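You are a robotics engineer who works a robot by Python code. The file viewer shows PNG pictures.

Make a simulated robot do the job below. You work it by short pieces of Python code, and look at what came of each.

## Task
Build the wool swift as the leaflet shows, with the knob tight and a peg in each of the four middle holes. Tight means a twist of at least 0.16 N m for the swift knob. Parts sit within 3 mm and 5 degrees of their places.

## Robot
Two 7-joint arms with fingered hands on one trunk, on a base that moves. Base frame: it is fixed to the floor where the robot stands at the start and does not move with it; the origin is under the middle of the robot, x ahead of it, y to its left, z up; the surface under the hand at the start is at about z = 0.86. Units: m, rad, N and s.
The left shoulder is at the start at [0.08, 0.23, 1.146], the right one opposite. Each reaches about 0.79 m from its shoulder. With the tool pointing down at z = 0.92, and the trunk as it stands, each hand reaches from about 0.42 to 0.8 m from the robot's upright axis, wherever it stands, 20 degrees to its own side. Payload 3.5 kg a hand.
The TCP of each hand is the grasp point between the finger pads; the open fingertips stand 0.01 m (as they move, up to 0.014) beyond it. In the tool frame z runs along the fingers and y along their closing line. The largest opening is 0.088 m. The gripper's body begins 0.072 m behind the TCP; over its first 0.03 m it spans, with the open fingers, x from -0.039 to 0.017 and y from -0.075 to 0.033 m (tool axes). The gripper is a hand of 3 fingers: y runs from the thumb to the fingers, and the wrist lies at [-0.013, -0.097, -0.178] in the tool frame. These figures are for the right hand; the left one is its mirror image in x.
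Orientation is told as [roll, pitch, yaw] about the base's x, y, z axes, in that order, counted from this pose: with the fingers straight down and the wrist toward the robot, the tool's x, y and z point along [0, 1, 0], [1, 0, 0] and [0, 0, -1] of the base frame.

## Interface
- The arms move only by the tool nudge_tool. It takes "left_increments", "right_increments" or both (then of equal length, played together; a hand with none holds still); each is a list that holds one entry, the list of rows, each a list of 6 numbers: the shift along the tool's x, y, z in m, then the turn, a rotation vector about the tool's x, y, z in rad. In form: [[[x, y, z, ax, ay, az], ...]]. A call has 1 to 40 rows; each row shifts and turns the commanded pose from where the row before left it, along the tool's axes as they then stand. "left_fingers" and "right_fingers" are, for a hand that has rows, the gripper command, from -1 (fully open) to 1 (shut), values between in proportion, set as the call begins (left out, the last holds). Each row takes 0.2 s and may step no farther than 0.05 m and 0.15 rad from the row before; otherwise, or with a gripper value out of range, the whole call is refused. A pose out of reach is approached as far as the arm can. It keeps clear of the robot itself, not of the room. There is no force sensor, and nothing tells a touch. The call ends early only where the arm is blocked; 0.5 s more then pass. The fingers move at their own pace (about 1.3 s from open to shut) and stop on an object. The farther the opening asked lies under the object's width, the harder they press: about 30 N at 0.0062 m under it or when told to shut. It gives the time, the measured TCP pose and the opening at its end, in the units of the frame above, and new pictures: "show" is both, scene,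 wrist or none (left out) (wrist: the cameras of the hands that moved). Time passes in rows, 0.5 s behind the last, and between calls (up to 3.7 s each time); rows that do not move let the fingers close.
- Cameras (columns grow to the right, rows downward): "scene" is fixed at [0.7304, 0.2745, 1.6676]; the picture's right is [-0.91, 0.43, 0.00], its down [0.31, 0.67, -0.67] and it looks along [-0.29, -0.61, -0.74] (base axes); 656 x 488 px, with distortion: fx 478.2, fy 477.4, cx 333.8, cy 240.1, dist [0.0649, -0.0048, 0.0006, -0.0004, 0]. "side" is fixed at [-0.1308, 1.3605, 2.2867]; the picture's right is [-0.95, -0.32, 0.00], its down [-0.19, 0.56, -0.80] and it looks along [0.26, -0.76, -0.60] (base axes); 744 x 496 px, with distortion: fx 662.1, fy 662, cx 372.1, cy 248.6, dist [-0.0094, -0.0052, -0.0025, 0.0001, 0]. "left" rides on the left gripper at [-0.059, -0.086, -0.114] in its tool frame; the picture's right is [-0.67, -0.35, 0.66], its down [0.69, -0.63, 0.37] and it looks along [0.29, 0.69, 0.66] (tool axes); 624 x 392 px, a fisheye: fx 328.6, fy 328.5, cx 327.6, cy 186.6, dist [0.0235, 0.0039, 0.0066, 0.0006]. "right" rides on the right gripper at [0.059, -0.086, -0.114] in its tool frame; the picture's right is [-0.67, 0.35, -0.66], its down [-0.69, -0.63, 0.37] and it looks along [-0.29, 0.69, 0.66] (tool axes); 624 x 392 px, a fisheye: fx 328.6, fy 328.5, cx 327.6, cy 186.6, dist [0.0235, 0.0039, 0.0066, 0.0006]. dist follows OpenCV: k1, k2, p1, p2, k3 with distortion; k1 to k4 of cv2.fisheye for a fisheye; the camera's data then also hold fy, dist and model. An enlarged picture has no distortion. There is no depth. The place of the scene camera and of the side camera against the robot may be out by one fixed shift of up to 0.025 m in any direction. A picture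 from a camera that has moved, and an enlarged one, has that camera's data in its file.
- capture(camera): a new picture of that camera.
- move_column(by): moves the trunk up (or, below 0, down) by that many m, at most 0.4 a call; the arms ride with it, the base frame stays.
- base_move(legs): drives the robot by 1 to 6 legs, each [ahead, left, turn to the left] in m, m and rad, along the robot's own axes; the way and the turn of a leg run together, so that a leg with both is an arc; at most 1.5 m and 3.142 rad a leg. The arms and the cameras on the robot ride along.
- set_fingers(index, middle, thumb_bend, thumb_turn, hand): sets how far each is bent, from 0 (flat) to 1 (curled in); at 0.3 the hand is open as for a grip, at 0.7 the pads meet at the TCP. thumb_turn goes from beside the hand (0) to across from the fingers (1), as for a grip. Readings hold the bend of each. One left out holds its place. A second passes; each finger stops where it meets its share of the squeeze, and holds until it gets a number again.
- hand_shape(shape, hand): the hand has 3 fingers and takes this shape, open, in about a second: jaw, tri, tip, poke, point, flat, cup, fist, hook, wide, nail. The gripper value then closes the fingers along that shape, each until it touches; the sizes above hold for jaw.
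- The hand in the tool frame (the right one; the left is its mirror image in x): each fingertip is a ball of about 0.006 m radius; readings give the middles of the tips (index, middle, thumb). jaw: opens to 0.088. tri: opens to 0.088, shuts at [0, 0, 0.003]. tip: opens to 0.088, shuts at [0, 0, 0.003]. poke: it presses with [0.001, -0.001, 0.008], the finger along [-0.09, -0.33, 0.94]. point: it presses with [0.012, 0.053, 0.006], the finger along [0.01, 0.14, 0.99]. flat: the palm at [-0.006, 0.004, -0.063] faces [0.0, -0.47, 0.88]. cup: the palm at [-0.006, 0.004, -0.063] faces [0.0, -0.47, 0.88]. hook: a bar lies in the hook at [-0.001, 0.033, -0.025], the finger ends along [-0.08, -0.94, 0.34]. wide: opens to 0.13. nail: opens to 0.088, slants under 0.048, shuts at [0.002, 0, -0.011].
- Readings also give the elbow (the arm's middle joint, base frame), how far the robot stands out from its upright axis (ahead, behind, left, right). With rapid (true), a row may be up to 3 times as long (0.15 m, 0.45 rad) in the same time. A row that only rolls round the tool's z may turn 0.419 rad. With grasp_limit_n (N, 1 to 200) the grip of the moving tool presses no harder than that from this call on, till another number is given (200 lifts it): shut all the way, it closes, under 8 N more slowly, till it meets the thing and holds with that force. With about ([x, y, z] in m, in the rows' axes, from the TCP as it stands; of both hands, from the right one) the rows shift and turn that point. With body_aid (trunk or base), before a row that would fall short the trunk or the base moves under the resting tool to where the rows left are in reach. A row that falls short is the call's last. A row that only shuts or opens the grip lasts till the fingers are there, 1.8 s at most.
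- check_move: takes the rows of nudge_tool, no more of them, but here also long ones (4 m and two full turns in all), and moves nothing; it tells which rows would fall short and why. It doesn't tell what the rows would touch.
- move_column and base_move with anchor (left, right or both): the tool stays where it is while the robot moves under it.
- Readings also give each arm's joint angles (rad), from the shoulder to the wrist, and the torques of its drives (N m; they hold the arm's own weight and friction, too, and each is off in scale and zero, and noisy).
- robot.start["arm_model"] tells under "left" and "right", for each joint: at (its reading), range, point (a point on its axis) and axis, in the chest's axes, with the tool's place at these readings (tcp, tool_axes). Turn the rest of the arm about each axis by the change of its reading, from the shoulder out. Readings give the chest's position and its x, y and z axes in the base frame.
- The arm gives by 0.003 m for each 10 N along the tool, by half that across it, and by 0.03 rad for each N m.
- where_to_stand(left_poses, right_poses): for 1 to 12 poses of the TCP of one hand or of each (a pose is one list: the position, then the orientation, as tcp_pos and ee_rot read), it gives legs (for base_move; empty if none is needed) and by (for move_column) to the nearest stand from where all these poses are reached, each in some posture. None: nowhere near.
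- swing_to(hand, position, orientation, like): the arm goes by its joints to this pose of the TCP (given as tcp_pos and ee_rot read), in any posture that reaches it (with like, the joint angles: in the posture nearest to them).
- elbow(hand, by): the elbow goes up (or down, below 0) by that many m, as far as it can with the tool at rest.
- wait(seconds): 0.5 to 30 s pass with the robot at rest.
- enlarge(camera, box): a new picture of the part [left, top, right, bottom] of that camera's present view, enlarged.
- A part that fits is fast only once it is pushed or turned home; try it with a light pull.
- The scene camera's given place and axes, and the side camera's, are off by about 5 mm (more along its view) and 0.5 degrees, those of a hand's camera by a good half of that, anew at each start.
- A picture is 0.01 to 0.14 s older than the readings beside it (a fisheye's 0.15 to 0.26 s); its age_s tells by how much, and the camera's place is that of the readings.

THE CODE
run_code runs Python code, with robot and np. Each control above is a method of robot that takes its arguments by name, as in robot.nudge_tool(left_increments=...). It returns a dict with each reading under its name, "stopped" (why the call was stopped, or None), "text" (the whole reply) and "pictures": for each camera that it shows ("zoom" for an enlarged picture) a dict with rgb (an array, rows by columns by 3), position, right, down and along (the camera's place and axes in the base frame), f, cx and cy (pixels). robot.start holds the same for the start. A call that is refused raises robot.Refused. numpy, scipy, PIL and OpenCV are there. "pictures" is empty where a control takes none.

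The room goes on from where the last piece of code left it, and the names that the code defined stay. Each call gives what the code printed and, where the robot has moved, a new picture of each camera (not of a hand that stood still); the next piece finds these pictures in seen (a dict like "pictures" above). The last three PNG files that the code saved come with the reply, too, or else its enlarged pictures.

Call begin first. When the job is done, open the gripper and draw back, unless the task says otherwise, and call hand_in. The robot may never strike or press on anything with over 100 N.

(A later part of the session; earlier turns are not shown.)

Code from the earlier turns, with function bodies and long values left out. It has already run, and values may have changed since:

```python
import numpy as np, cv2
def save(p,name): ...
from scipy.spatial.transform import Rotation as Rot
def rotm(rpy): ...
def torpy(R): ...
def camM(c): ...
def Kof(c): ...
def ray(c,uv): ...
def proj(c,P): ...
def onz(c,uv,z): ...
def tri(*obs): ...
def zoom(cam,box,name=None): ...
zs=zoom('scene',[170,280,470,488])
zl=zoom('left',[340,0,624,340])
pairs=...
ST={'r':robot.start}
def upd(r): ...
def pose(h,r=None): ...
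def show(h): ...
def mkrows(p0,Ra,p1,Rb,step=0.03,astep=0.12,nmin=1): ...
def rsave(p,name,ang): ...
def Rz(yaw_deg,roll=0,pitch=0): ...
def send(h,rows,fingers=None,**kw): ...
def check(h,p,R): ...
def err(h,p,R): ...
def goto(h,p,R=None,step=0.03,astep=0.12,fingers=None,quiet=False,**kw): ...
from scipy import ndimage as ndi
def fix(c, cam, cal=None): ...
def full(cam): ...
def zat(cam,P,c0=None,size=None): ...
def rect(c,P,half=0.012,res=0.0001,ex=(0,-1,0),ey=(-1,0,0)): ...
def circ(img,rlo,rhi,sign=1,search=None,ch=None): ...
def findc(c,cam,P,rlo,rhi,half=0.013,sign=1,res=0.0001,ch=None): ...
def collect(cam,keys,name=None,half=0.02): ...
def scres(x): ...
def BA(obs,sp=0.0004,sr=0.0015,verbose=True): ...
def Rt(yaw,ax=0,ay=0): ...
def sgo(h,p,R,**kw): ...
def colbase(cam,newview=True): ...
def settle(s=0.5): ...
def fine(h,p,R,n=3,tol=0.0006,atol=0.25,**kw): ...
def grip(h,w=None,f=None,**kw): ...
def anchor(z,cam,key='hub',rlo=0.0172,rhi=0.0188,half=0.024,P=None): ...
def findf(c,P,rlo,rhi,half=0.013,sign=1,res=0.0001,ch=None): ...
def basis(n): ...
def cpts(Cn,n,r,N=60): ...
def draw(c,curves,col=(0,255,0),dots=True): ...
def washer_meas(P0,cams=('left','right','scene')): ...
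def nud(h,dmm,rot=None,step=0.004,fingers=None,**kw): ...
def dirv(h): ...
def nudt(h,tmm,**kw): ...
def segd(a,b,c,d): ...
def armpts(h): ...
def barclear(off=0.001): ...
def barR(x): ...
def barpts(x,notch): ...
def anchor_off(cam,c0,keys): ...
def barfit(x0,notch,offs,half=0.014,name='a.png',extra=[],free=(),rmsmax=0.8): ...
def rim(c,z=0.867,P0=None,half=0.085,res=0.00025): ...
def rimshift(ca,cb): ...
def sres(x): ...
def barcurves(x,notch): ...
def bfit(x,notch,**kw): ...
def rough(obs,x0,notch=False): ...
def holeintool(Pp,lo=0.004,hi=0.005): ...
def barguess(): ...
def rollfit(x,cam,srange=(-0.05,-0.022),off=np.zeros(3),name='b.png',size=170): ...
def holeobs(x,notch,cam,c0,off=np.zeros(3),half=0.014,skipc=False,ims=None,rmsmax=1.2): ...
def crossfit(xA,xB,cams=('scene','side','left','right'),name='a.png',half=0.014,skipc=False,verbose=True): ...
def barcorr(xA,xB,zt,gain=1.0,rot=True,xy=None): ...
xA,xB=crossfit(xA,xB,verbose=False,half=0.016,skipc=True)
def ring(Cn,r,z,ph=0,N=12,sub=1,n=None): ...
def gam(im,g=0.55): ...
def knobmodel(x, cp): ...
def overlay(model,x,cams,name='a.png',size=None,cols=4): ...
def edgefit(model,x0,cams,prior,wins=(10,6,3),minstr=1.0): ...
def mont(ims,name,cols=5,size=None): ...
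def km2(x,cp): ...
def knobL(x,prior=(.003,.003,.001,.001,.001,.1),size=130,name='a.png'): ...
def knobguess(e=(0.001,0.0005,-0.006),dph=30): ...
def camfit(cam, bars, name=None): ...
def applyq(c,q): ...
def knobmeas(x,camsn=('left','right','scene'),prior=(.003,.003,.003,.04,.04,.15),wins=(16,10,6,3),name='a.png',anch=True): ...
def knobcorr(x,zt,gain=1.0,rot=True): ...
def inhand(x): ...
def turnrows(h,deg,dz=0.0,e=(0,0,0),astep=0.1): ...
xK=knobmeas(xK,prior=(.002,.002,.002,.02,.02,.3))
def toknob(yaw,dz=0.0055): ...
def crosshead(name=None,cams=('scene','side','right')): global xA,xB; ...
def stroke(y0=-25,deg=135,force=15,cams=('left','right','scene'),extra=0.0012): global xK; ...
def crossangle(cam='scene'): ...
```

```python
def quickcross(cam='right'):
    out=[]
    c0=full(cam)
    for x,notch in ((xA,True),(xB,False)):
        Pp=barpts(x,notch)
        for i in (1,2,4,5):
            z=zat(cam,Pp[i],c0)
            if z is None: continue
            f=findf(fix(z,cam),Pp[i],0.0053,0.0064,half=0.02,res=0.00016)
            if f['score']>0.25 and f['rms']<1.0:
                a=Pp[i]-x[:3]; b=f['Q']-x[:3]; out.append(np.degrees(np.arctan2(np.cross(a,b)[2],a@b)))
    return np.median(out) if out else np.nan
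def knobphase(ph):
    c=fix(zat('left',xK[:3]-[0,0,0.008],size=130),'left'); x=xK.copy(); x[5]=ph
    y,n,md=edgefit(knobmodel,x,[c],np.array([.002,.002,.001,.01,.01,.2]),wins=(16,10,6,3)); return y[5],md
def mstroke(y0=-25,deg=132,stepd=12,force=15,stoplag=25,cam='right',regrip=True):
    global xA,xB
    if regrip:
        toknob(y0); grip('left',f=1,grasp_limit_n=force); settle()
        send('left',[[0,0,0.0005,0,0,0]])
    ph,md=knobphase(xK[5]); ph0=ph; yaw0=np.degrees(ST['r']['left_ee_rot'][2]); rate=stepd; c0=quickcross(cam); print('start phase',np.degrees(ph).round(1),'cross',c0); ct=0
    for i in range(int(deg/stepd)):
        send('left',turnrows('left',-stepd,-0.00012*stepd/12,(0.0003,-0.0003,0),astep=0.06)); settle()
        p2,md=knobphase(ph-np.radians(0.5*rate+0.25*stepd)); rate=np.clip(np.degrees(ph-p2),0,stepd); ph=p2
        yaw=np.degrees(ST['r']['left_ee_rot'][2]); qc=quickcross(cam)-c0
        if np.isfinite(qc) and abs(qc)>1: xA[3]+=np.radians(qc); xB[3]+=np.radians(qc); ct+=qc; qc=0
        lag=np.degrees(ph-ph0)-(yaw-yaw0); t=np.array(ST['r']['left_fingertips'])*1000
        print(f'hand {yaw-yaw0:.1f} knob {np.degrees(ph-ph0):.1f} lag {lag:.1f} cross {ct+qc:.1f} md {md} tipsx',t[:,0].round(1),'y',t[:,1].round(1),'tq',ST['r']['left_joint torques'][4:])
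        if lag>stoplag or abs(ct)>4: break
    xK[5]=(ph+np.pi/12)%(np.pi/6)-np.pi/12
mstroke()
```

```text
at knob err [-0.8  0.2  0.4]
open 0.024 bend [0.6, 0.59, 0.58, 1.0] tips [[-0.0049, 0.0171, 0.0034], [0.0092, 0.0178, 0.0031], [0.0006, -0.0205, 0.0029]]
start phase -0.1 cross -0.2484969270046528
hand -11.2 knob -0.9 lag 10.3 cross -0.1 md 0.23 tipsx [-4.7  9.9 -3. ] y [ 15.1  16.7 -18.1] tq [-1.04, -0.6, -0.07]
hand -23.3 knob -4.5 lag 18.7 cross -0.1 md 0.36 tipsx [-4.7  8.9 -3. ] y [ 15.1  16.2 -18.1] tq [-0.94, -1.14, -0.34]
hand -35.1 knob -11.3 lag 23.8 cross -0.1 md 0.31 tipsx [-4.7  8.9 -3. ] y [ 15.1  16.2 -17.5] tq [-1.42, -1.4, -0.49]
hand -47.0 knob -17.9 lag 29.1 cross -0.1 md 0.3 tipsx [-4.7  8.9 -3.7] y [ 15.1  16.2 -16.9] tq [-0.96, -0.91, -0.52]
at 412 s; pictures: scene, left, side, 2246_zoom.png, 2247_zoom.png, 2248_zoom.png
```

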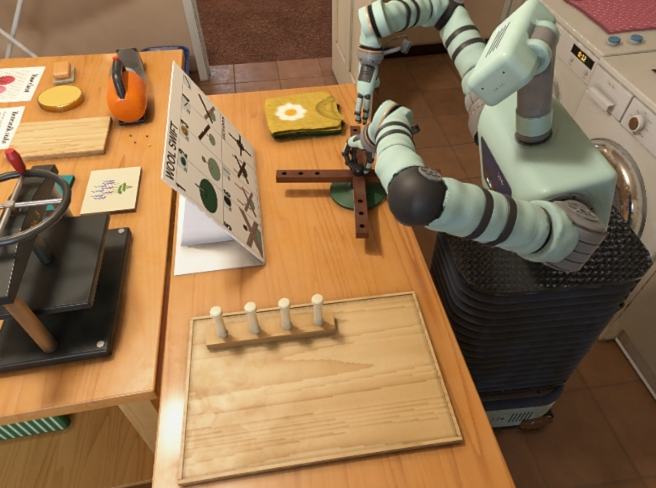

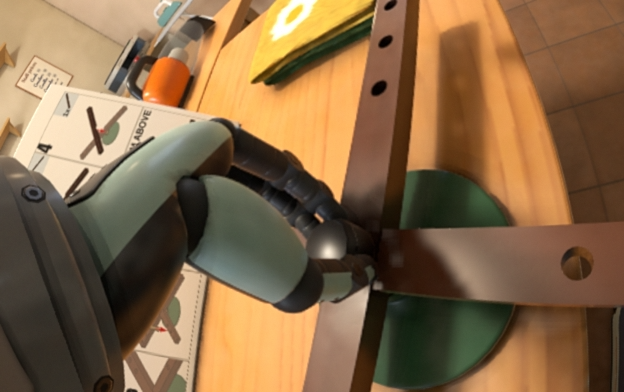

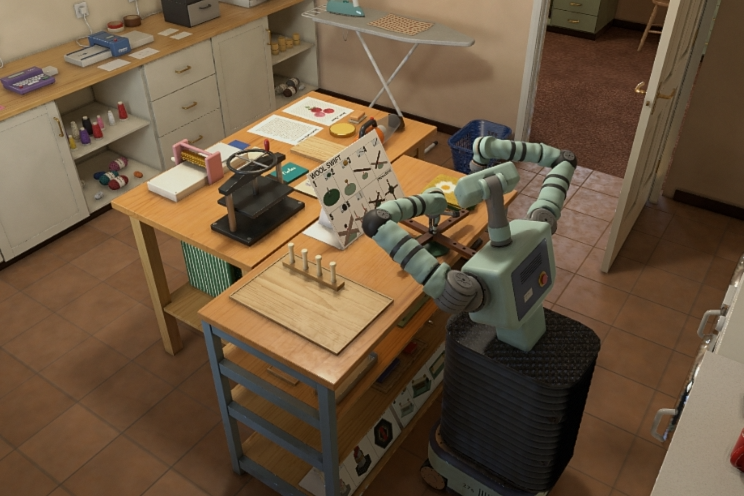

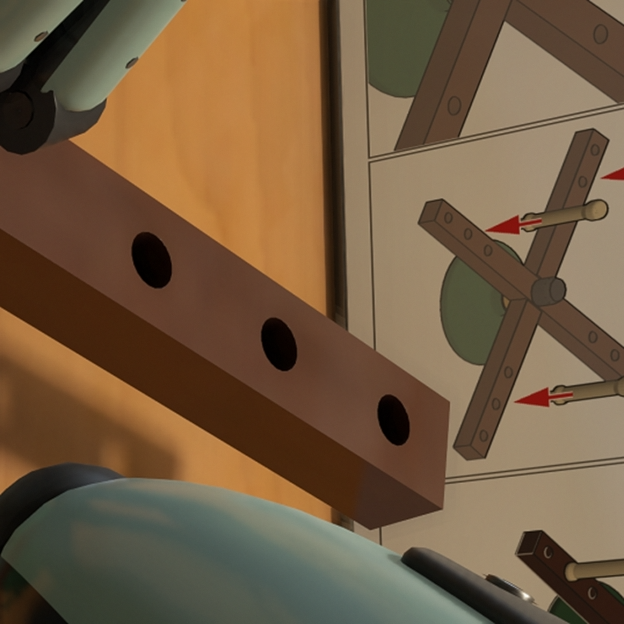

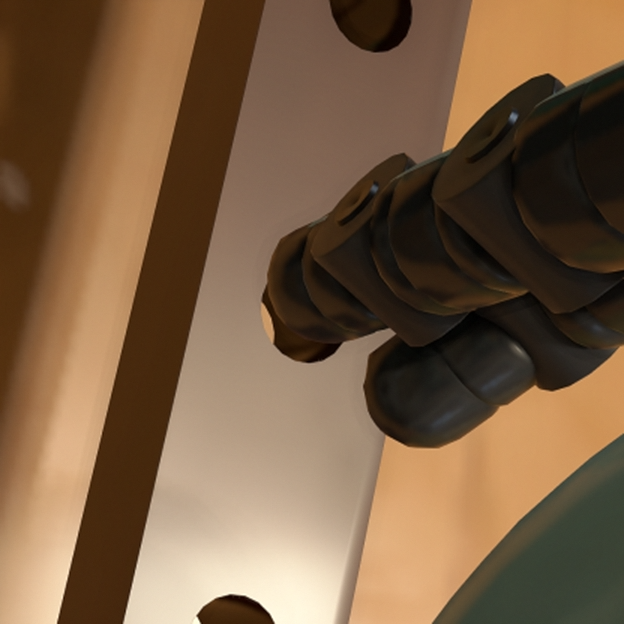

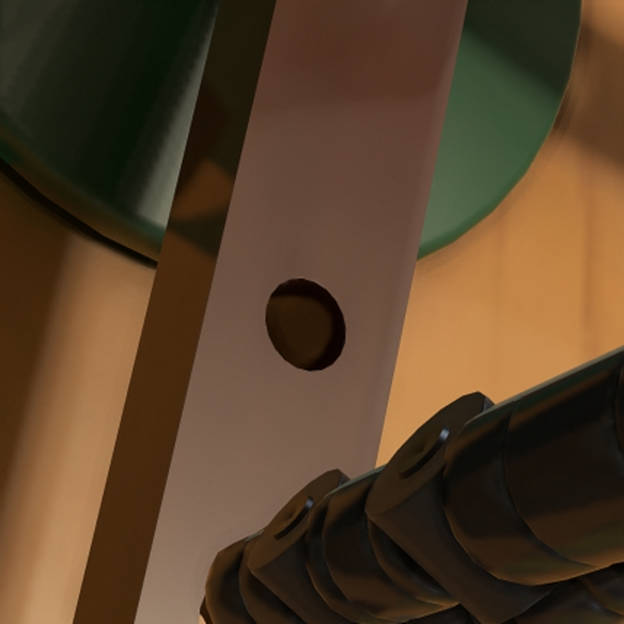

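```python
print(ST['r']['left_fingertips'],ST['r']['left_joint torques']); show('left')
xK=knobmeas(xK,prior=(.002,.002,.002,.02,.02,.1),name='a.png')
zrb=zoom('right',[255,10,395,130],'b.png')
tq=[]
for i in range(12): tq.append(settle()['left_joint torques'])
tq=np.array(tq); print(tq.mean(0),tq.std(0)); print('phase',np.degrees(knobphase(xK[5])[0]))
```

```text
[[-0.0047, 0.0151, 0.0028], [0.0089, 0.0162, 0.0016], [-0.0037, -0.0169, 0.0011]] [8.74, 7.9, 5.39, -2.49, -0.96, -0.91, -0.52]
left t 412.1 pos [ 0.2996 -0.5307  0.9341] rpy [  0.06   0.34 -72.19] open 0.0218 q [ 2.25  0.58 -1.48  1.91  1.68 -1.1   1.35] elb [ 0.393 -0.174  1.169]
 camfit left 4 [ 0.12 -0.3   0.56 -0.16 -0.18  2.77] rms 0.38
 camfit right 5 [ 1.31 -0.75 -0.06 -0.19  0.08  3.51] rms 0.56
knob bottom rel tip mm [  1.53   0.33 -11.55] tilt deg [-0.35  0.64] phase 10.9 [83, 98, 106] 0.61
[ 8.9167  7.7408  5.3325 -2.5325 -0.9425 -0.9192 -0.4983] [0.1132 0.0977 0.1038 0.0862 0.0116 0.0225 0.0177]
phase 12.001675979098193
at 418 s; pictures: scene, side, a.png, b.png
```

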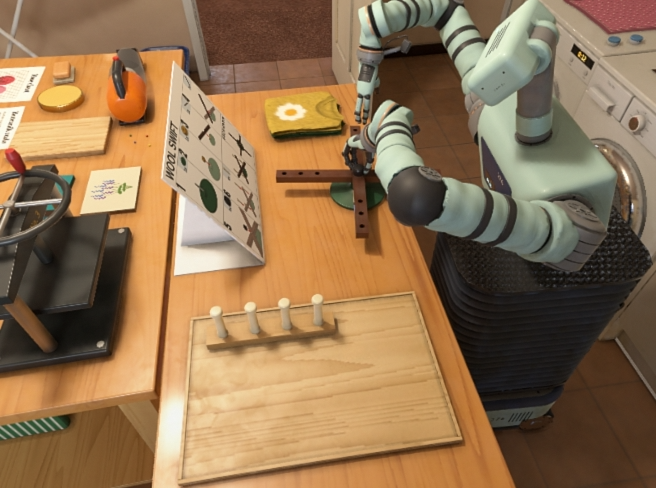

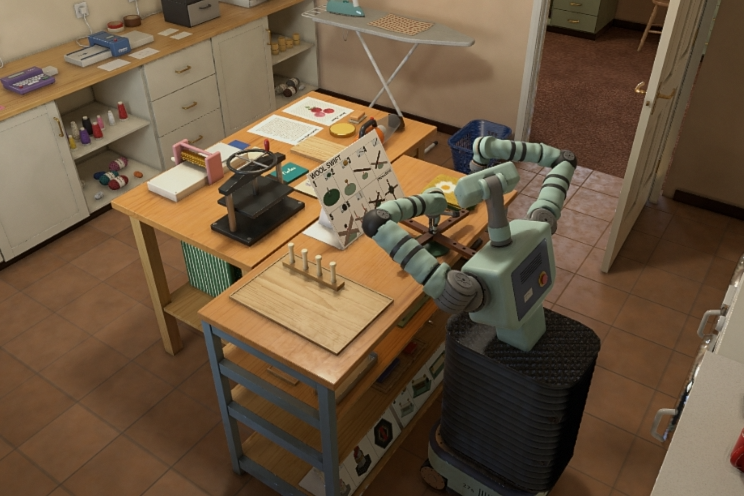

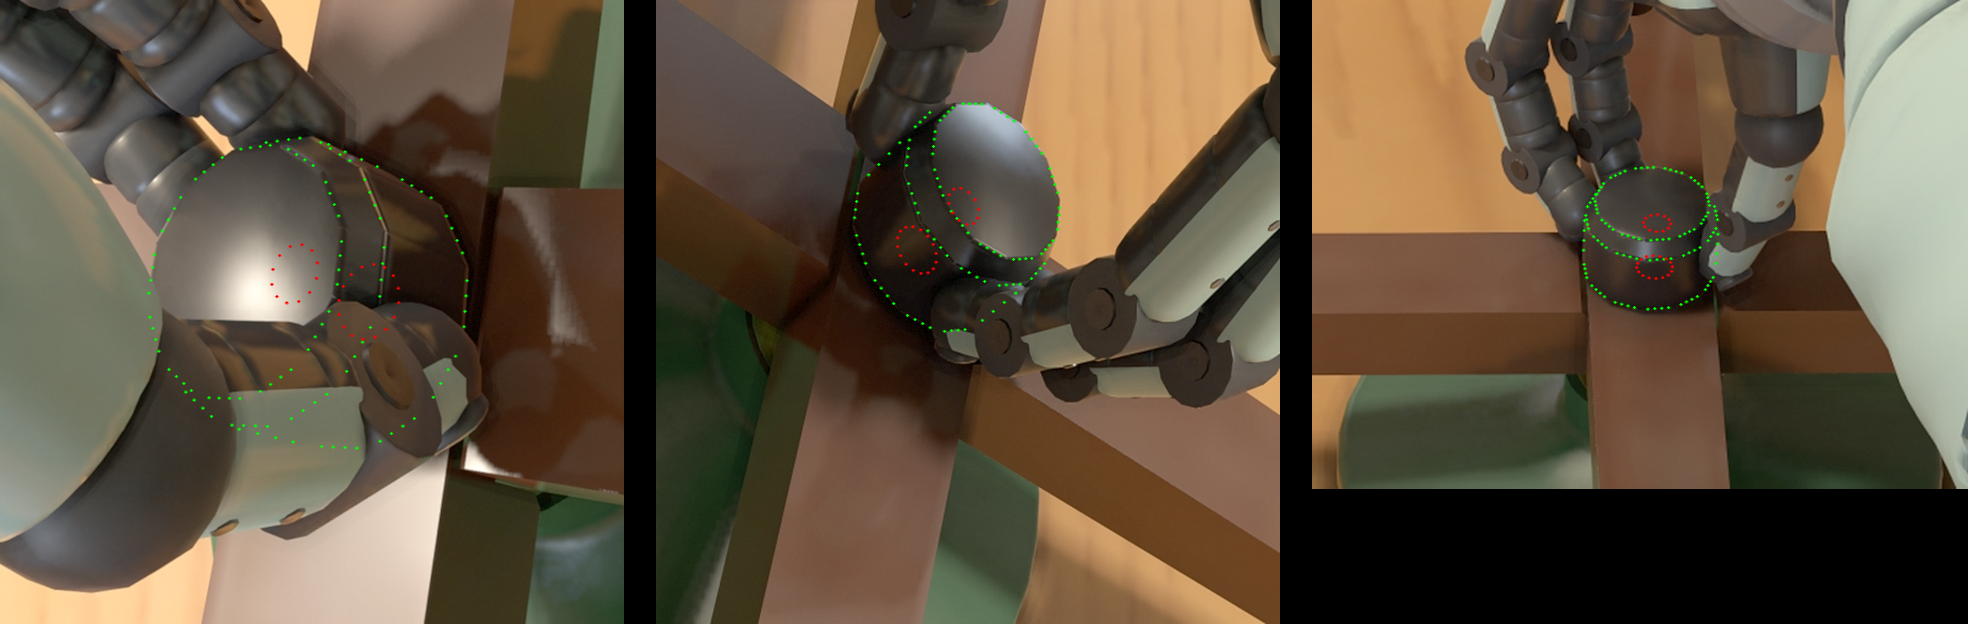

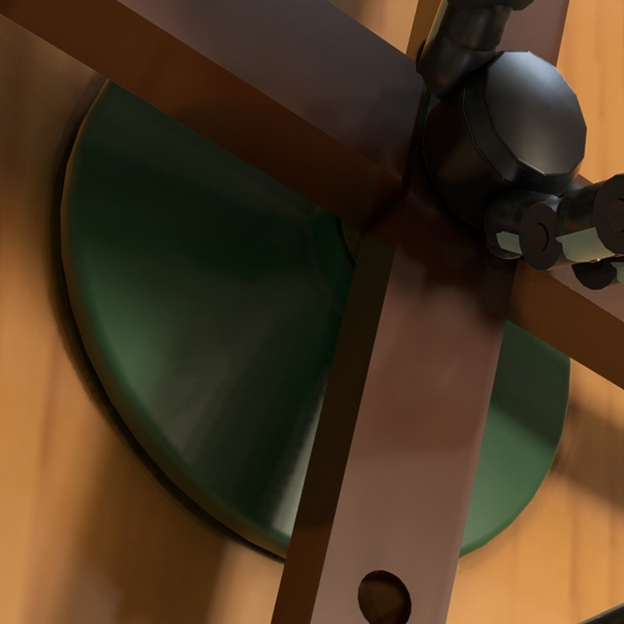

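```python
AM=robot.start['arm_model']
def jac(h,r=None):
    r=r or ST['r']; m=AM[h]; q=np.array(r[h+'_joint angles']); Cx=np.array(r['chest axes']).T; cp=np.array(r['chest position'])
    Rr=np.eye(3); t=np.zeros(3); A=[];Pn=[]
    for i in range(7):
        a=np.array(m['axis'][i]); a=a/np.linalg.norm(a); pt=np.array(m['point'][i]); A.append(Cx@Rr@a); Pn.append(cp+Cx@(Rr@pt+t))
        Ri=Rot.from_rotvec(a*(q[i]-m['at'][i])).as_matrix(); t=t+Rr@(pt-Ri@pt); Rr=Rr@Ri
    tcp=cp+Cx@(Rr@np.array(m['tcp'])+t)
    return np.array([np.r_[np.cross(a,tcp-p_),a] for a,p_ in zip(A,Pn)]),tcp
def avgtq(h,n=10): return np.array([settle()[h+'_joint torques'] for i in range(n)]).mean(0)
def wrench(h,dt):
    J,tcp=jac(h); sd=np.array([.3,.3,.3,.2,.05,.05,.02]); pr=np.array([30,30,30,.15,.15,2])
    Aa=np.vstack([J/sd[:,None],np.diag(1/pr)]); w=np.linalg.lstsq(Aa,np.r_[dt/sd,np.zeros(6)],rcond=None)[0]; cov=np.linalg.inv(Aa.T@Aa)
    print('dtau',dt.round(2),'F',w[:3].round(1),'M',w[3:].round(3),'sdMz',np.sqrt(cov[5,5]).round(3),'resid',(J@w-dt).round(2)); return w
print(jac('left')[1],pose('left')[0]); print(jac('left')[0].round(3))
t1=tq.mean(0)
grip('left',0.046); settle(); t0=avgtq('left')
w=wrench('left',t1-t0); show('left')
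print('phase',np.degrees(knobphase(xK[5])[0]))
```

```text
[ 0.299  -0.5301  0.9345] [ 0.2996 -0.5307  0.9341]
[[-0.036 -0.093  0.338 -0.384 -0.879 -0.283]
 [ 0.408  0.103  0.21  -0.436 -0.098  0.895]
 [-0.205 -0.17   0.361 -0.889  0.202 -0.411]
 [-0.325  0.183 -0.149  0.422  0.014 -0.906]
 [-0.131  0.086 -0.059  0.463  0.856  0.229]
 [-0.165 -0.087  0.031 -0.479  0.872 -0.105]
 [-0.025 -0.019  0.008 -0.182  0.57   0.801]]
open 0.0449 bend [0.5, 0.5, 0.5, 1.0] tips [[-0.0055, 0.0274, 0.0033], [0.0095, 0.0279, 0.0027], [0.0001, -0.0314, 0.0021]]
dtau [-0.61  2.27 -2.36 -0.8  -0.58 -1.33 -0.58] F [ 6.2  3.4 -1.3] M [-0.018 -0.032 -0.422] sdMz 0.062 resid [-0.22 -0.03  0.23 -0.04  0.01 -0.01 -0.  ]
left t 425.2 pos [ 0.3017 -0.5298  0.9347] rpy [ -0.11   0.29 -72.82] open 0.0448 q [ 2.24  0.59 -1.48  1.91  1.68 -1.1   1.33] elb [ 0.394 -0.169  1.167]
phase 11.61256195272638
at 425 s; pictures: scene, left, side, 2300_zoom.png
```

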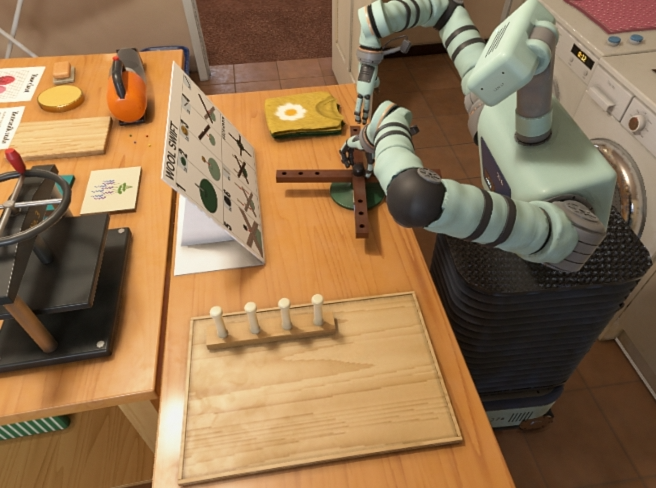

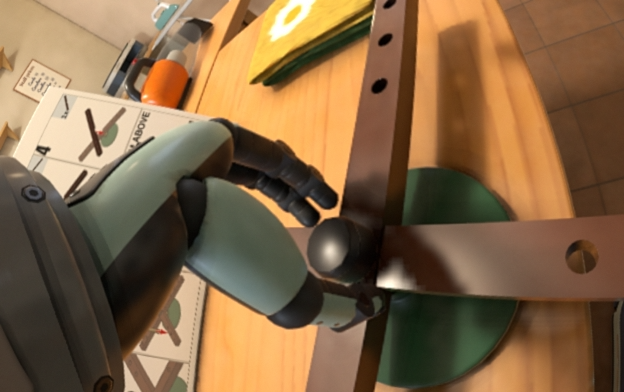

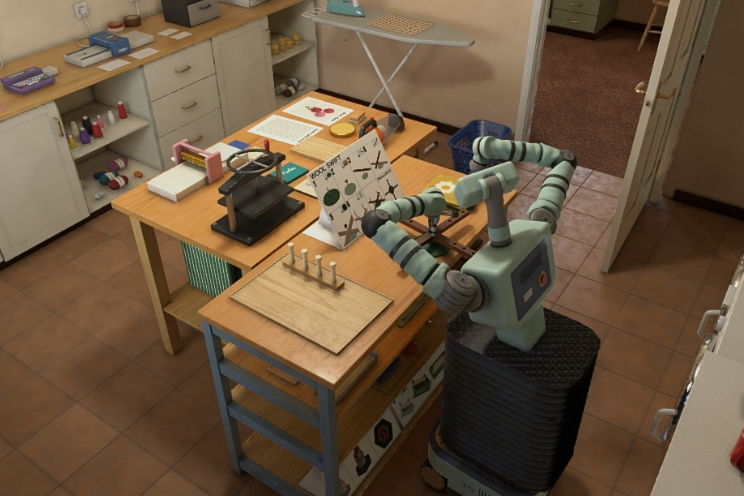

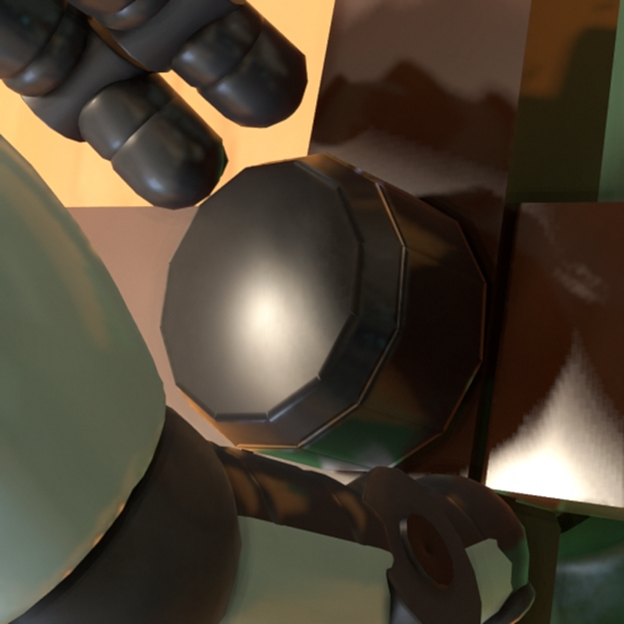

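```python
def teststroke(gripped,y0=-40,n=6,stepd=5,force=15):
    R=Rz(y0+10); goto('left',np.r_[xK[:2]-[0.0001,0.0007],xK[2]-0.005],R,quiet=True)
    toknob(y0)
    if gripped: grip('left',f=1,grasp_limit_n=force); settle()
    out=[]; ph=xK[5]
    for i in range(n+1):
        if i: send('left',turnrows('left',-stepd,0,(0.0003,-0.0003,0),astep=0.03))
        t=avgtq('left',4); ph,md=knobphase(ph)
        out.append(dict(t=t,ph=np.degrees(ph),yaw=np.degrees(ST['r']['left_ee_rot'][2]),r=ST['r'],q=np.array(ST['r']['left_joint angles'])))
    return out
base=teststroke(False)
zb0=zoom('right',[255,10,395,130])
load=teststroke(True)
for b,l in zip(base,load):
    ST['r']=l['r']; print('yaw',round(l['yaw'],1),'phase free',round(b['ph'],1),'gripped',round(l['ph'],1),'dq',(l['q']-b['q']).round(2)); wrench('left',l['t']-b['t'])
settle(); print('cross',quickcross())
grip('left',0.046); settle(); print('phase after',np.degrees(knobphase(np.radians(load[-1]['ph']))[0]))
zb1=zoom('right',[255,10,395,130]); mont([gam(zb0['rgb']),gam(zb1['rgb'])],'a.png')
```

```text
at knob err [ 0.5 -0.2 -0.5]
 at knob err [-1.5 -1.9  1.1]
open 0.025 bend [0.6, 0.6, 0.57, 1.0] tips [[-0.006, 0.0172, 0.0035], [0.0091, 0.017, 0.0028], [-0.0004, -0.02, 0.0026]]
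yaw -39.6 phase free 10.6 gripped 10.0 dq [-0.    0.    0.01  0.   -0.   -0.    0.01]
dtau [ 0.1   0.2   0.13 -0.06 -0.12  0.01  0.  ] F [ 0.2 -0.2  0.2] M [-0.061 -0.01  -0.035] sdMz 0.071 resid [ 0.05 -0.09 -0.01 -0.09  0.01 -0.   -0.  ]
yaw -44.6 phase free 11.0 gripped 11.2 dq [ 0.    0.    0.    0.   -0.   -0.01  0.01]
dtau [ 0.18 -0.2   0.11 -0.1  -0.1  -0.14 -0.17] F [ 0.3 -0.   0.4] M [ 0.098 -0.05  -0.135] sdMz 0.07 resid [-0.02  0.22 -0.1   0.12 -0.01  0.01  0.  ]
yaw -49.7 phase free 11.1 gripped 10.0 dq [-0.    0.01  0.01  0.02 -0.02 -0.01  0.02]
dtau [ 0.33  2.54 -0.62 -0.34 -0.25 -1.   -0.32] F [3.6 5.1 3.2] M [-0.063  0.016 -0.232] sdMz 0.069 resid [ 0.21 -0.13 -0.14 -0.08  0.01 -0.   -0.  ]
yaw -54.8 phase free 10.7 gripped 10.9 dq [-0.    0.    0.    0.01 -0.01 -0.    0.01]
dtau [ 0.58  3.92 -0.85 -1.23 -0.81 -1.44 -0.4 ] F [6.5 4.9 3.9] M [-0.165 -0.041 -0.292] sdMz 0.068 resid [ 0.25 -0.24 -0.11 -0.26  0.03 -0.   -0.  ]
yaw -59.8 phase free 11.1 gripped 11.2 dq [-0.    0.01  0.01  0.01 -0.01 -0.01  0.01]
dtau [ 0.47  3.81 -0.82 -1.25 -0.77 -1.36 -0.43] F [6.4 4.8 3.6] M [-0.137 -0.009 -0.311] sdMz 0.066 resid [ 0.21 -0.23 -0.07 -0.2   0.02 -0.01 -0.  ]
yaw -64.6 phase free 10.6 gripped 11.0 dq [-0.01  0.    0.    0.01 -0.01 -0.    0.01]
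dtau [ 0.02  3.19 -1.36 -0.96 -0.74 -1.29 -0.56] F [6.4 4.2 1.6] M [-0.126 -0.01  -0.463] sdMz 0.064 resid [ 0.08 -0.22  0.07 -0.18  0.02 -0.01 -0.  ]
yaw -69.4 phase free 11.7 gripped 9.8 dq [-0.    0.    0.    0.01 -0.01 -0.    0.02]
dtau [ 0.37  3.65 -0.42 -1.75 -1.13 -1.26 -0.53] F [7.2 2.4 2.8] M [-0.15  -0.054 -0.421] sdMz 0.064 resid [ 0.32 -0.21 -0.19 -0.24  0.03 -0.   -0.  ]
cross -1.799449837660993
open 0.0454 bend [0.49, 0.49, 0.5, 1.0] tips [[-0.0048, 0.0288, 0.0029], [0.0088, 0.0294, 0.0032], [0.0004, -0.0298, 0.0017]]
phase after 8.760432398519852
at 478 s; pictures: scene, side, a.png
```

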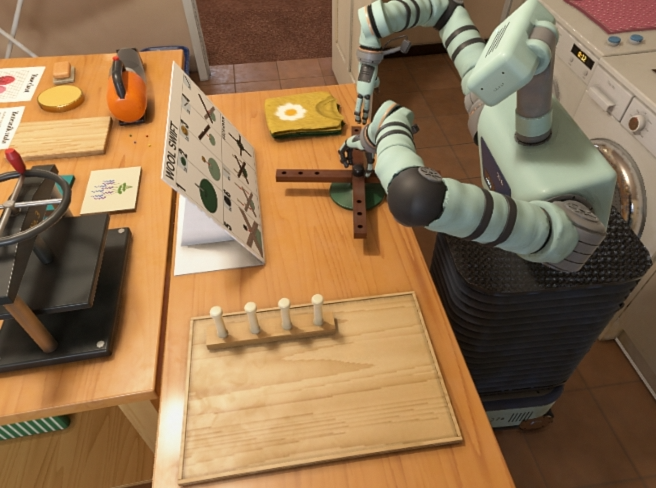

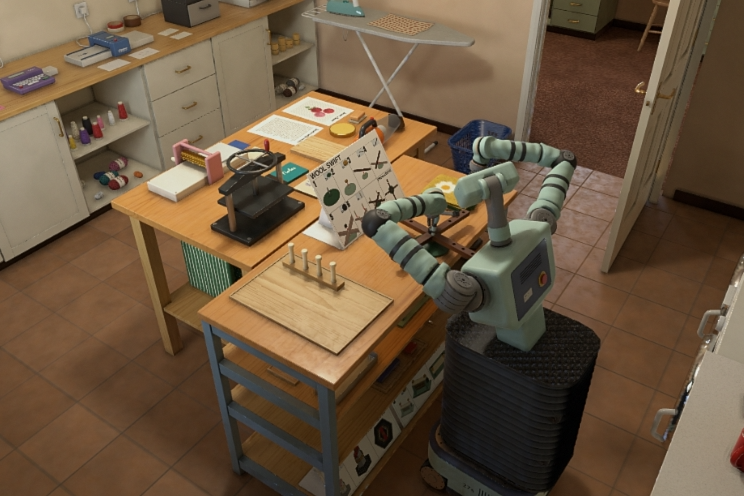

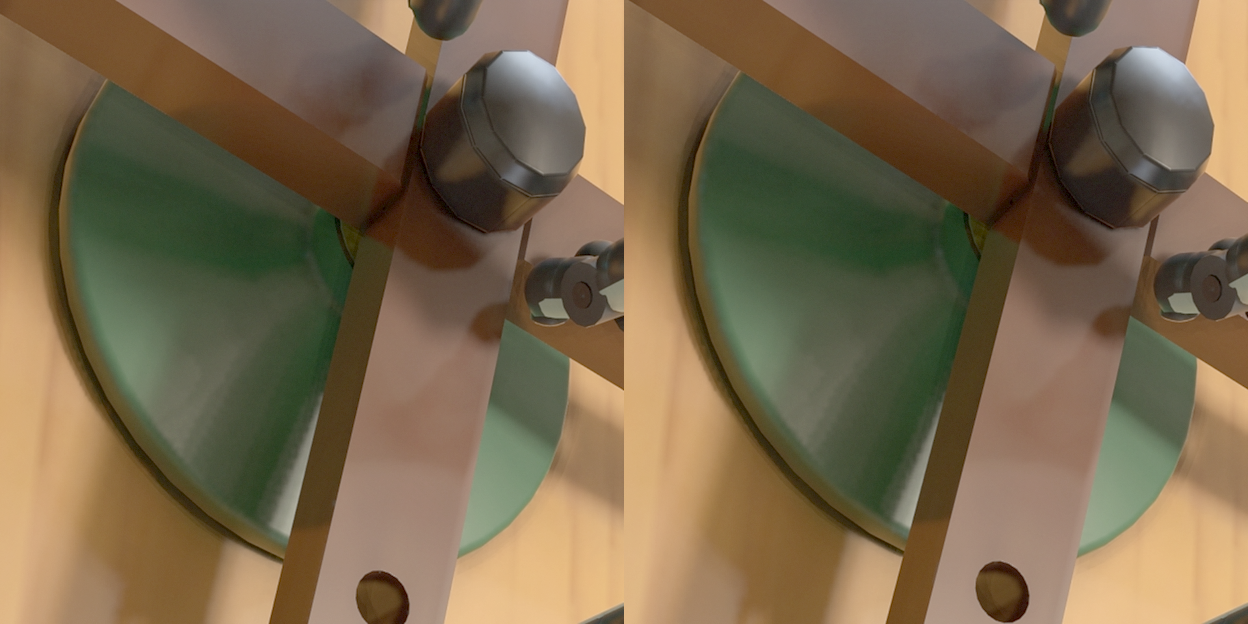

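```python
p,R=pose('left'); goto('left',p+[0,0,0.08],R,step=0.015)
sgo('left',[0.42,-0.30,1.05],Rz(-60))
sgo('left',[0.53,-0.13,1.0],Rz(-70)); settle()
crosshead(cams=('scene','side','right'))
xK[:2]=xB[:2]; xK=knobmeas(xK,('right','scene','side'),prior=(.002,.002,.002,.02,.02,.3),name='c.png')
PG=[tri((fix(zs,'scene'),pairs[k][0]),(fix(zl,'left'),pairs[k][1]))[0] for k in('p1','p2','p3','p4')]; print(np.array(PG))
zp=[zat('left',PG[0]-[0,0,0.035],size=190),zat('scene',PG[0]-[0,0,0.035],size=65),zat('side',PG[2]-[0,0,0.035],size=45)]
mont([z['rgb'] for z in zp],'a.png')
```

```text
err mm,deg [-0.1  2.   1.9] [0. 0. 0.]
left t 479.4 pos [ 0.3037 -0.5291  1.0183] rpy [ -0.23  -0.29 -69.79] open 0.0453 q [ 2.37  0.64 -1.39  1.82  1.93 -1.22  1.27] elb [ 0.376 -0.16   1.206]
err mm,deg [-1.   0.5 -3.2] [ 0.11 -0.07 -0.39]
left t 482.0 pos [ 0.419  -0.2995  1.0468] rpy [  0.11   0.06 -60.39] open 0.0453 q [ 2.23  1.44 -1.34  2.14  2.19 -1.32  0.92] elb [0.351 0.074 1.18 ]
err mm,deg [ 2.  -2.   1.2] [-0.02  0.05  0.39]
left t 484.0 pos [ 0.532  -0.132   1.0012] rpy [ -0.06   0.   -69.61] open 0.0453 q [ 1.85  1.77 -1.29  1.82  2.53 -1.31 -0.07] elb [0.3   0.155 1.131]
A [  2.88   1.76 -12.55] [-25.51   0.1   -0.  ]  B top [  2.97   1.59 -12.69] [64.52 -0.03 -0.  ] mouth [  2.98   1.59 -21.69] angle 90.03
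 camfit right 5 [0.42 0.06 0.37 0.26 1.28 1.66] rms 0.36
knob bottom rel tip mm [  3.27   1.47 -11.78] tilt deg [0.61 0.34] phase 10.4 [103, 111, 108] 0.59
[[ 0.5529 -0.204   0.9592]
 [ 0.6102 -0.221   0.9597]
 [ 0.6675 -0.2391  0.9582]
 [ 0.7249 -0.2551  0.9587]]
at 484 s; pictures: scene, left, side, c.png, a.png
```

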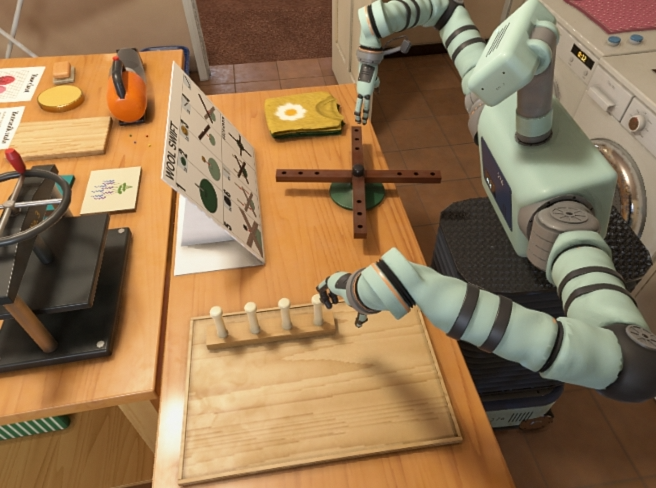

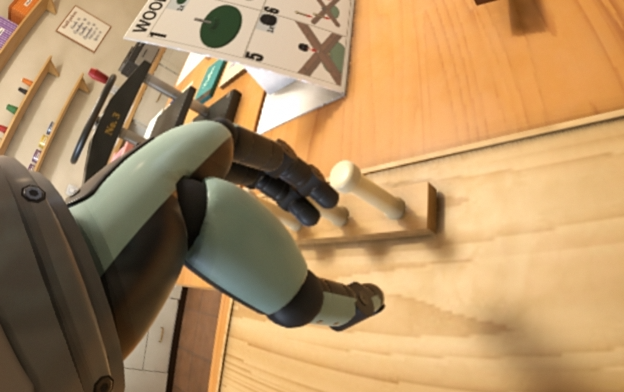

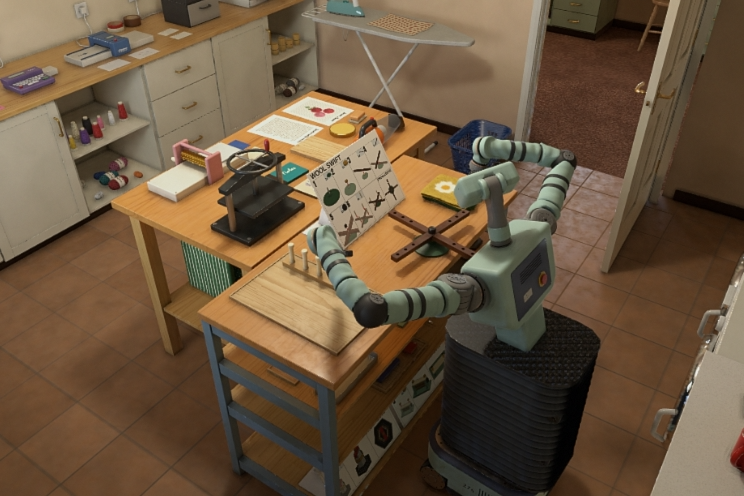

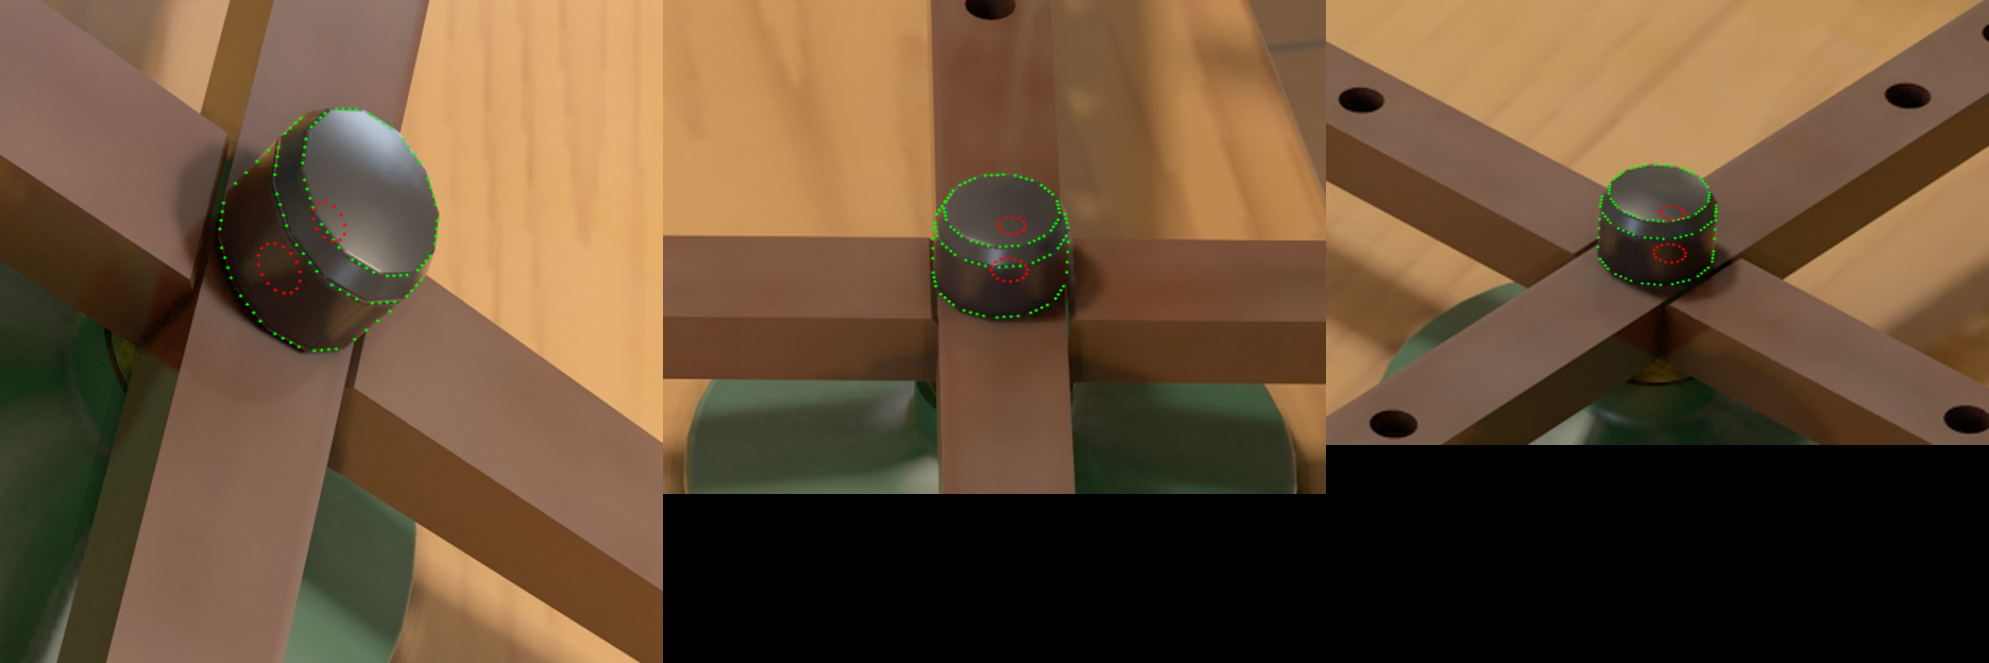

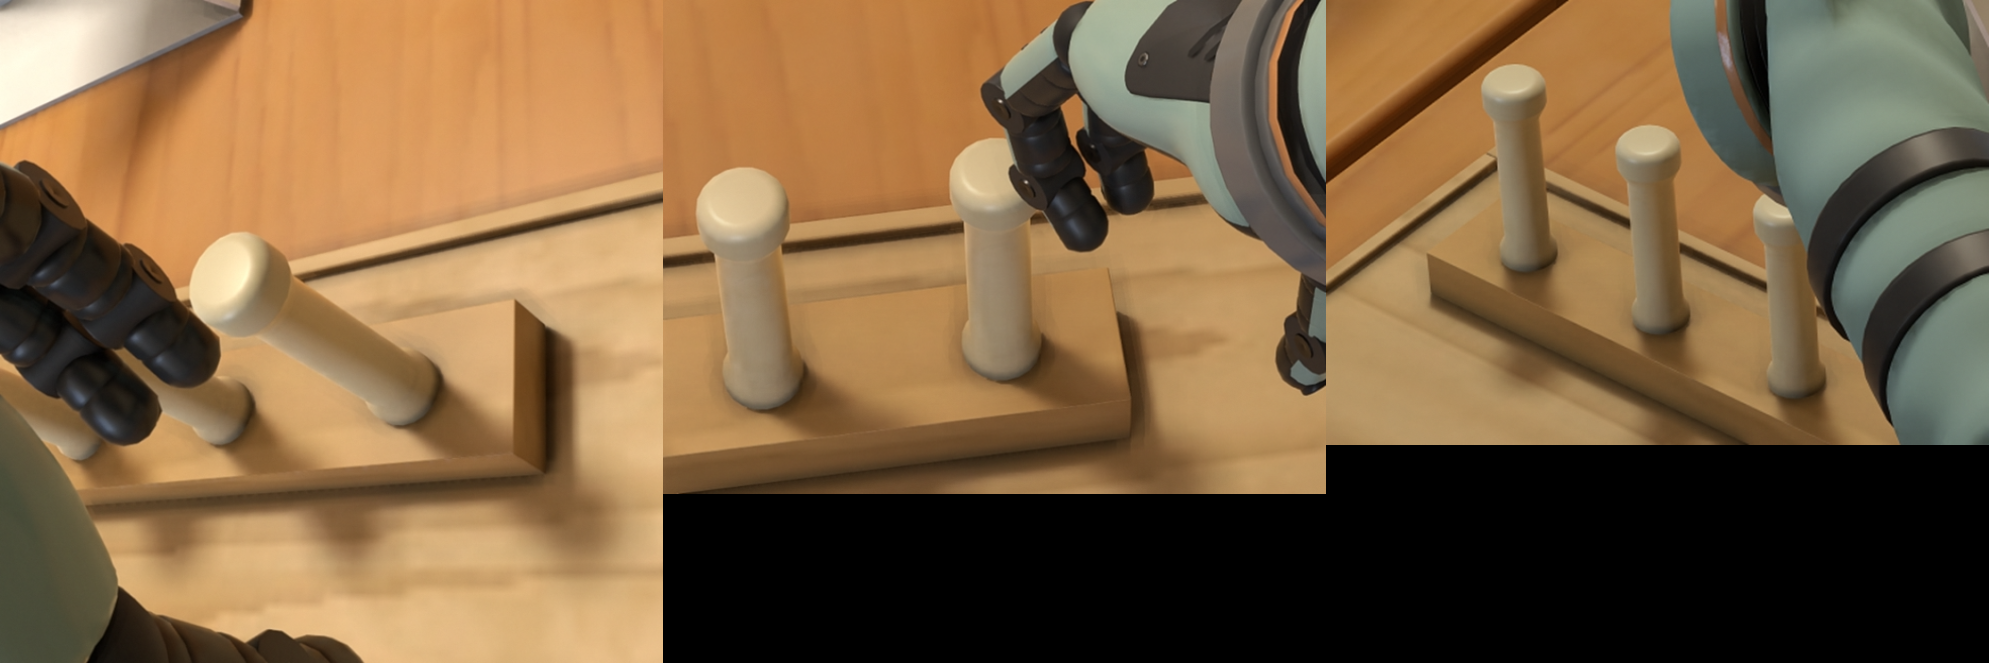

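```python
PD=dict(rh=0.010,rs=0.0078,rc=0.010,L=0.076,hh=0.009,rr=0.003,ch=0.004,rf=0.005,Lf=0.014)
def pegaxis(x): return Rot.from_rotvec([x[3],x[4],0]).apply([0,0,1.])
def hullpts(top,a,prof,cp,angs):
    cen=top+a*np.mean([z for r,z in prof]); v=cen-cp; v/=np.linalg.norm(v); up=a-(a@v)*v; up/=np.linalg.norm(up); sd=np.cross(v,up)
    Pp=[];T=[]; pr=np.array(prof)
    for an in np.radians(angs):
        n=up*np.cos(an)+sd*np.sin(an); u=n-(n@a)*a; u/=np.linalg.norm(u)
        c=top+np.outer(pr[:,1],a)+np.outer(pr[:,0],u); k=(c@n).argmax(); Pp.append(c[k]); T.append(np.cross(v,n))
    return Pp,T
def linepts(top,a,r,zs_,cp):
    w=cp-top; w=w-(w@a)*a; D=np.linalg.norm(w); w/=D; s=np.cross(a,w); cs=r/D; sn=np.sqrt(1-cs*cs)
    Pp=[top+a*z+r*(w*cs+s*sn*g) for g in(-1,1) for z in zs_]; return Pp,[a]*len(Pp)
def mkpeg(head=True,foot=False,shaft=(-0.020,-0.064),collar=True):
    def model(x,cp):
        a=pegaxis(x); top=x[:3]; Pp=[];T=[]
        def add(o): Pp.extend(o[0]); T.extend(o[1])
        D=PD
        if head:
            prof=[(D['rh']-D['rr']+D['rr']*np.sin(t),-D['rr']+D['rr']*np.cos(t)) for t in np.radians([0,22,45,68,90])]+[(D['rh'],-D['hh'])]
            add(hullpts(top,a,prof,cp,list(np.arange(-100,101,10)+0.5)))
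        add(linepts(top,a,D['rs'],np.linspace(shaft[0],shaft[1],14),cp))
        if collar:
            prof=[(D['rc'],-D['L']+D['ch']),(D['rc'],-D['L']+0.001),(D['rc']-0.001,-D['L'])]
            an=list(np.arange(85,276,10)+0.5) if not foot else [85,95,105,115,125,135,225,235,245,255,265,275]
            add(hullpts(top,a,prof,cp,an))
        if foot:
            prof=[(D['rf'],-D['L']-D['Lf']+0.001),(D['rf']-0.001,-D['L']-D['Lf'])]
            add(hullpts(top,a,prof,cp,list(np.arange(100,261,16)+0.5)))
        return np.array(Pp),np.array(T),np.ones(len(Pp),bool)
    return model
pegm=mkpeg()
def pegcams(Pp,camsn):
    return [fix(zat(c,Pp-[0,0,0.04],size={'left':190,'right':150,'scene':60,'side':40}[c]),c) for c in camsn]
cams=pegcams(PG[3],('scene','side'))
def pm2(x,cp):
    PD.update(rh=x[5],rs=x[6],rc=x[7],L=x[8],rr=x[9]); return pegm(x,cp)
x,n,md=edgefit(pm2,np.r_[PG[3],0,0,.01,.0078,.01,.076,.003],cams,np.array([.003,.003,.003,.01,.01,.002,.002,.002,.003,.001]),wins=(20,14,10,6,3)); print(x,n,md,PD)
overlay(pm2,x,cams)
ims=[]
for c in cams:
    v=x[:3]-c['position']; v[2]=0; v/=np.linalg.norm(v); im=rect(c,x[:3]-[0,0,0.04],0.05,0.000125,ex=np.cross(v,[0,0,1]),ey=(0,0,-1)); ims.append(im[:,200:600])
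mont(ims,'b.png')
```

```text
[ 0.7257 -0.2543  0.9608 -0.0008 -0.0001  0.0108  0.0079  0.0099  0.0766  0.0032] [67, 69] 0.25 {'rh': np.float64(0.01082908934333489), 'rs': np.float64(0.007936489382799143), 'rc': np.float64(0.009912182982090574), 'L': np.float64(0.07662162471463531), 'hh': 0.009, 'rr': np.float64(0.0032022358927735035), 'ch': 0.004, 'rf': 0.005, 'Lf': 0.014}
at 484 s; pictures: a.png, b.png
```

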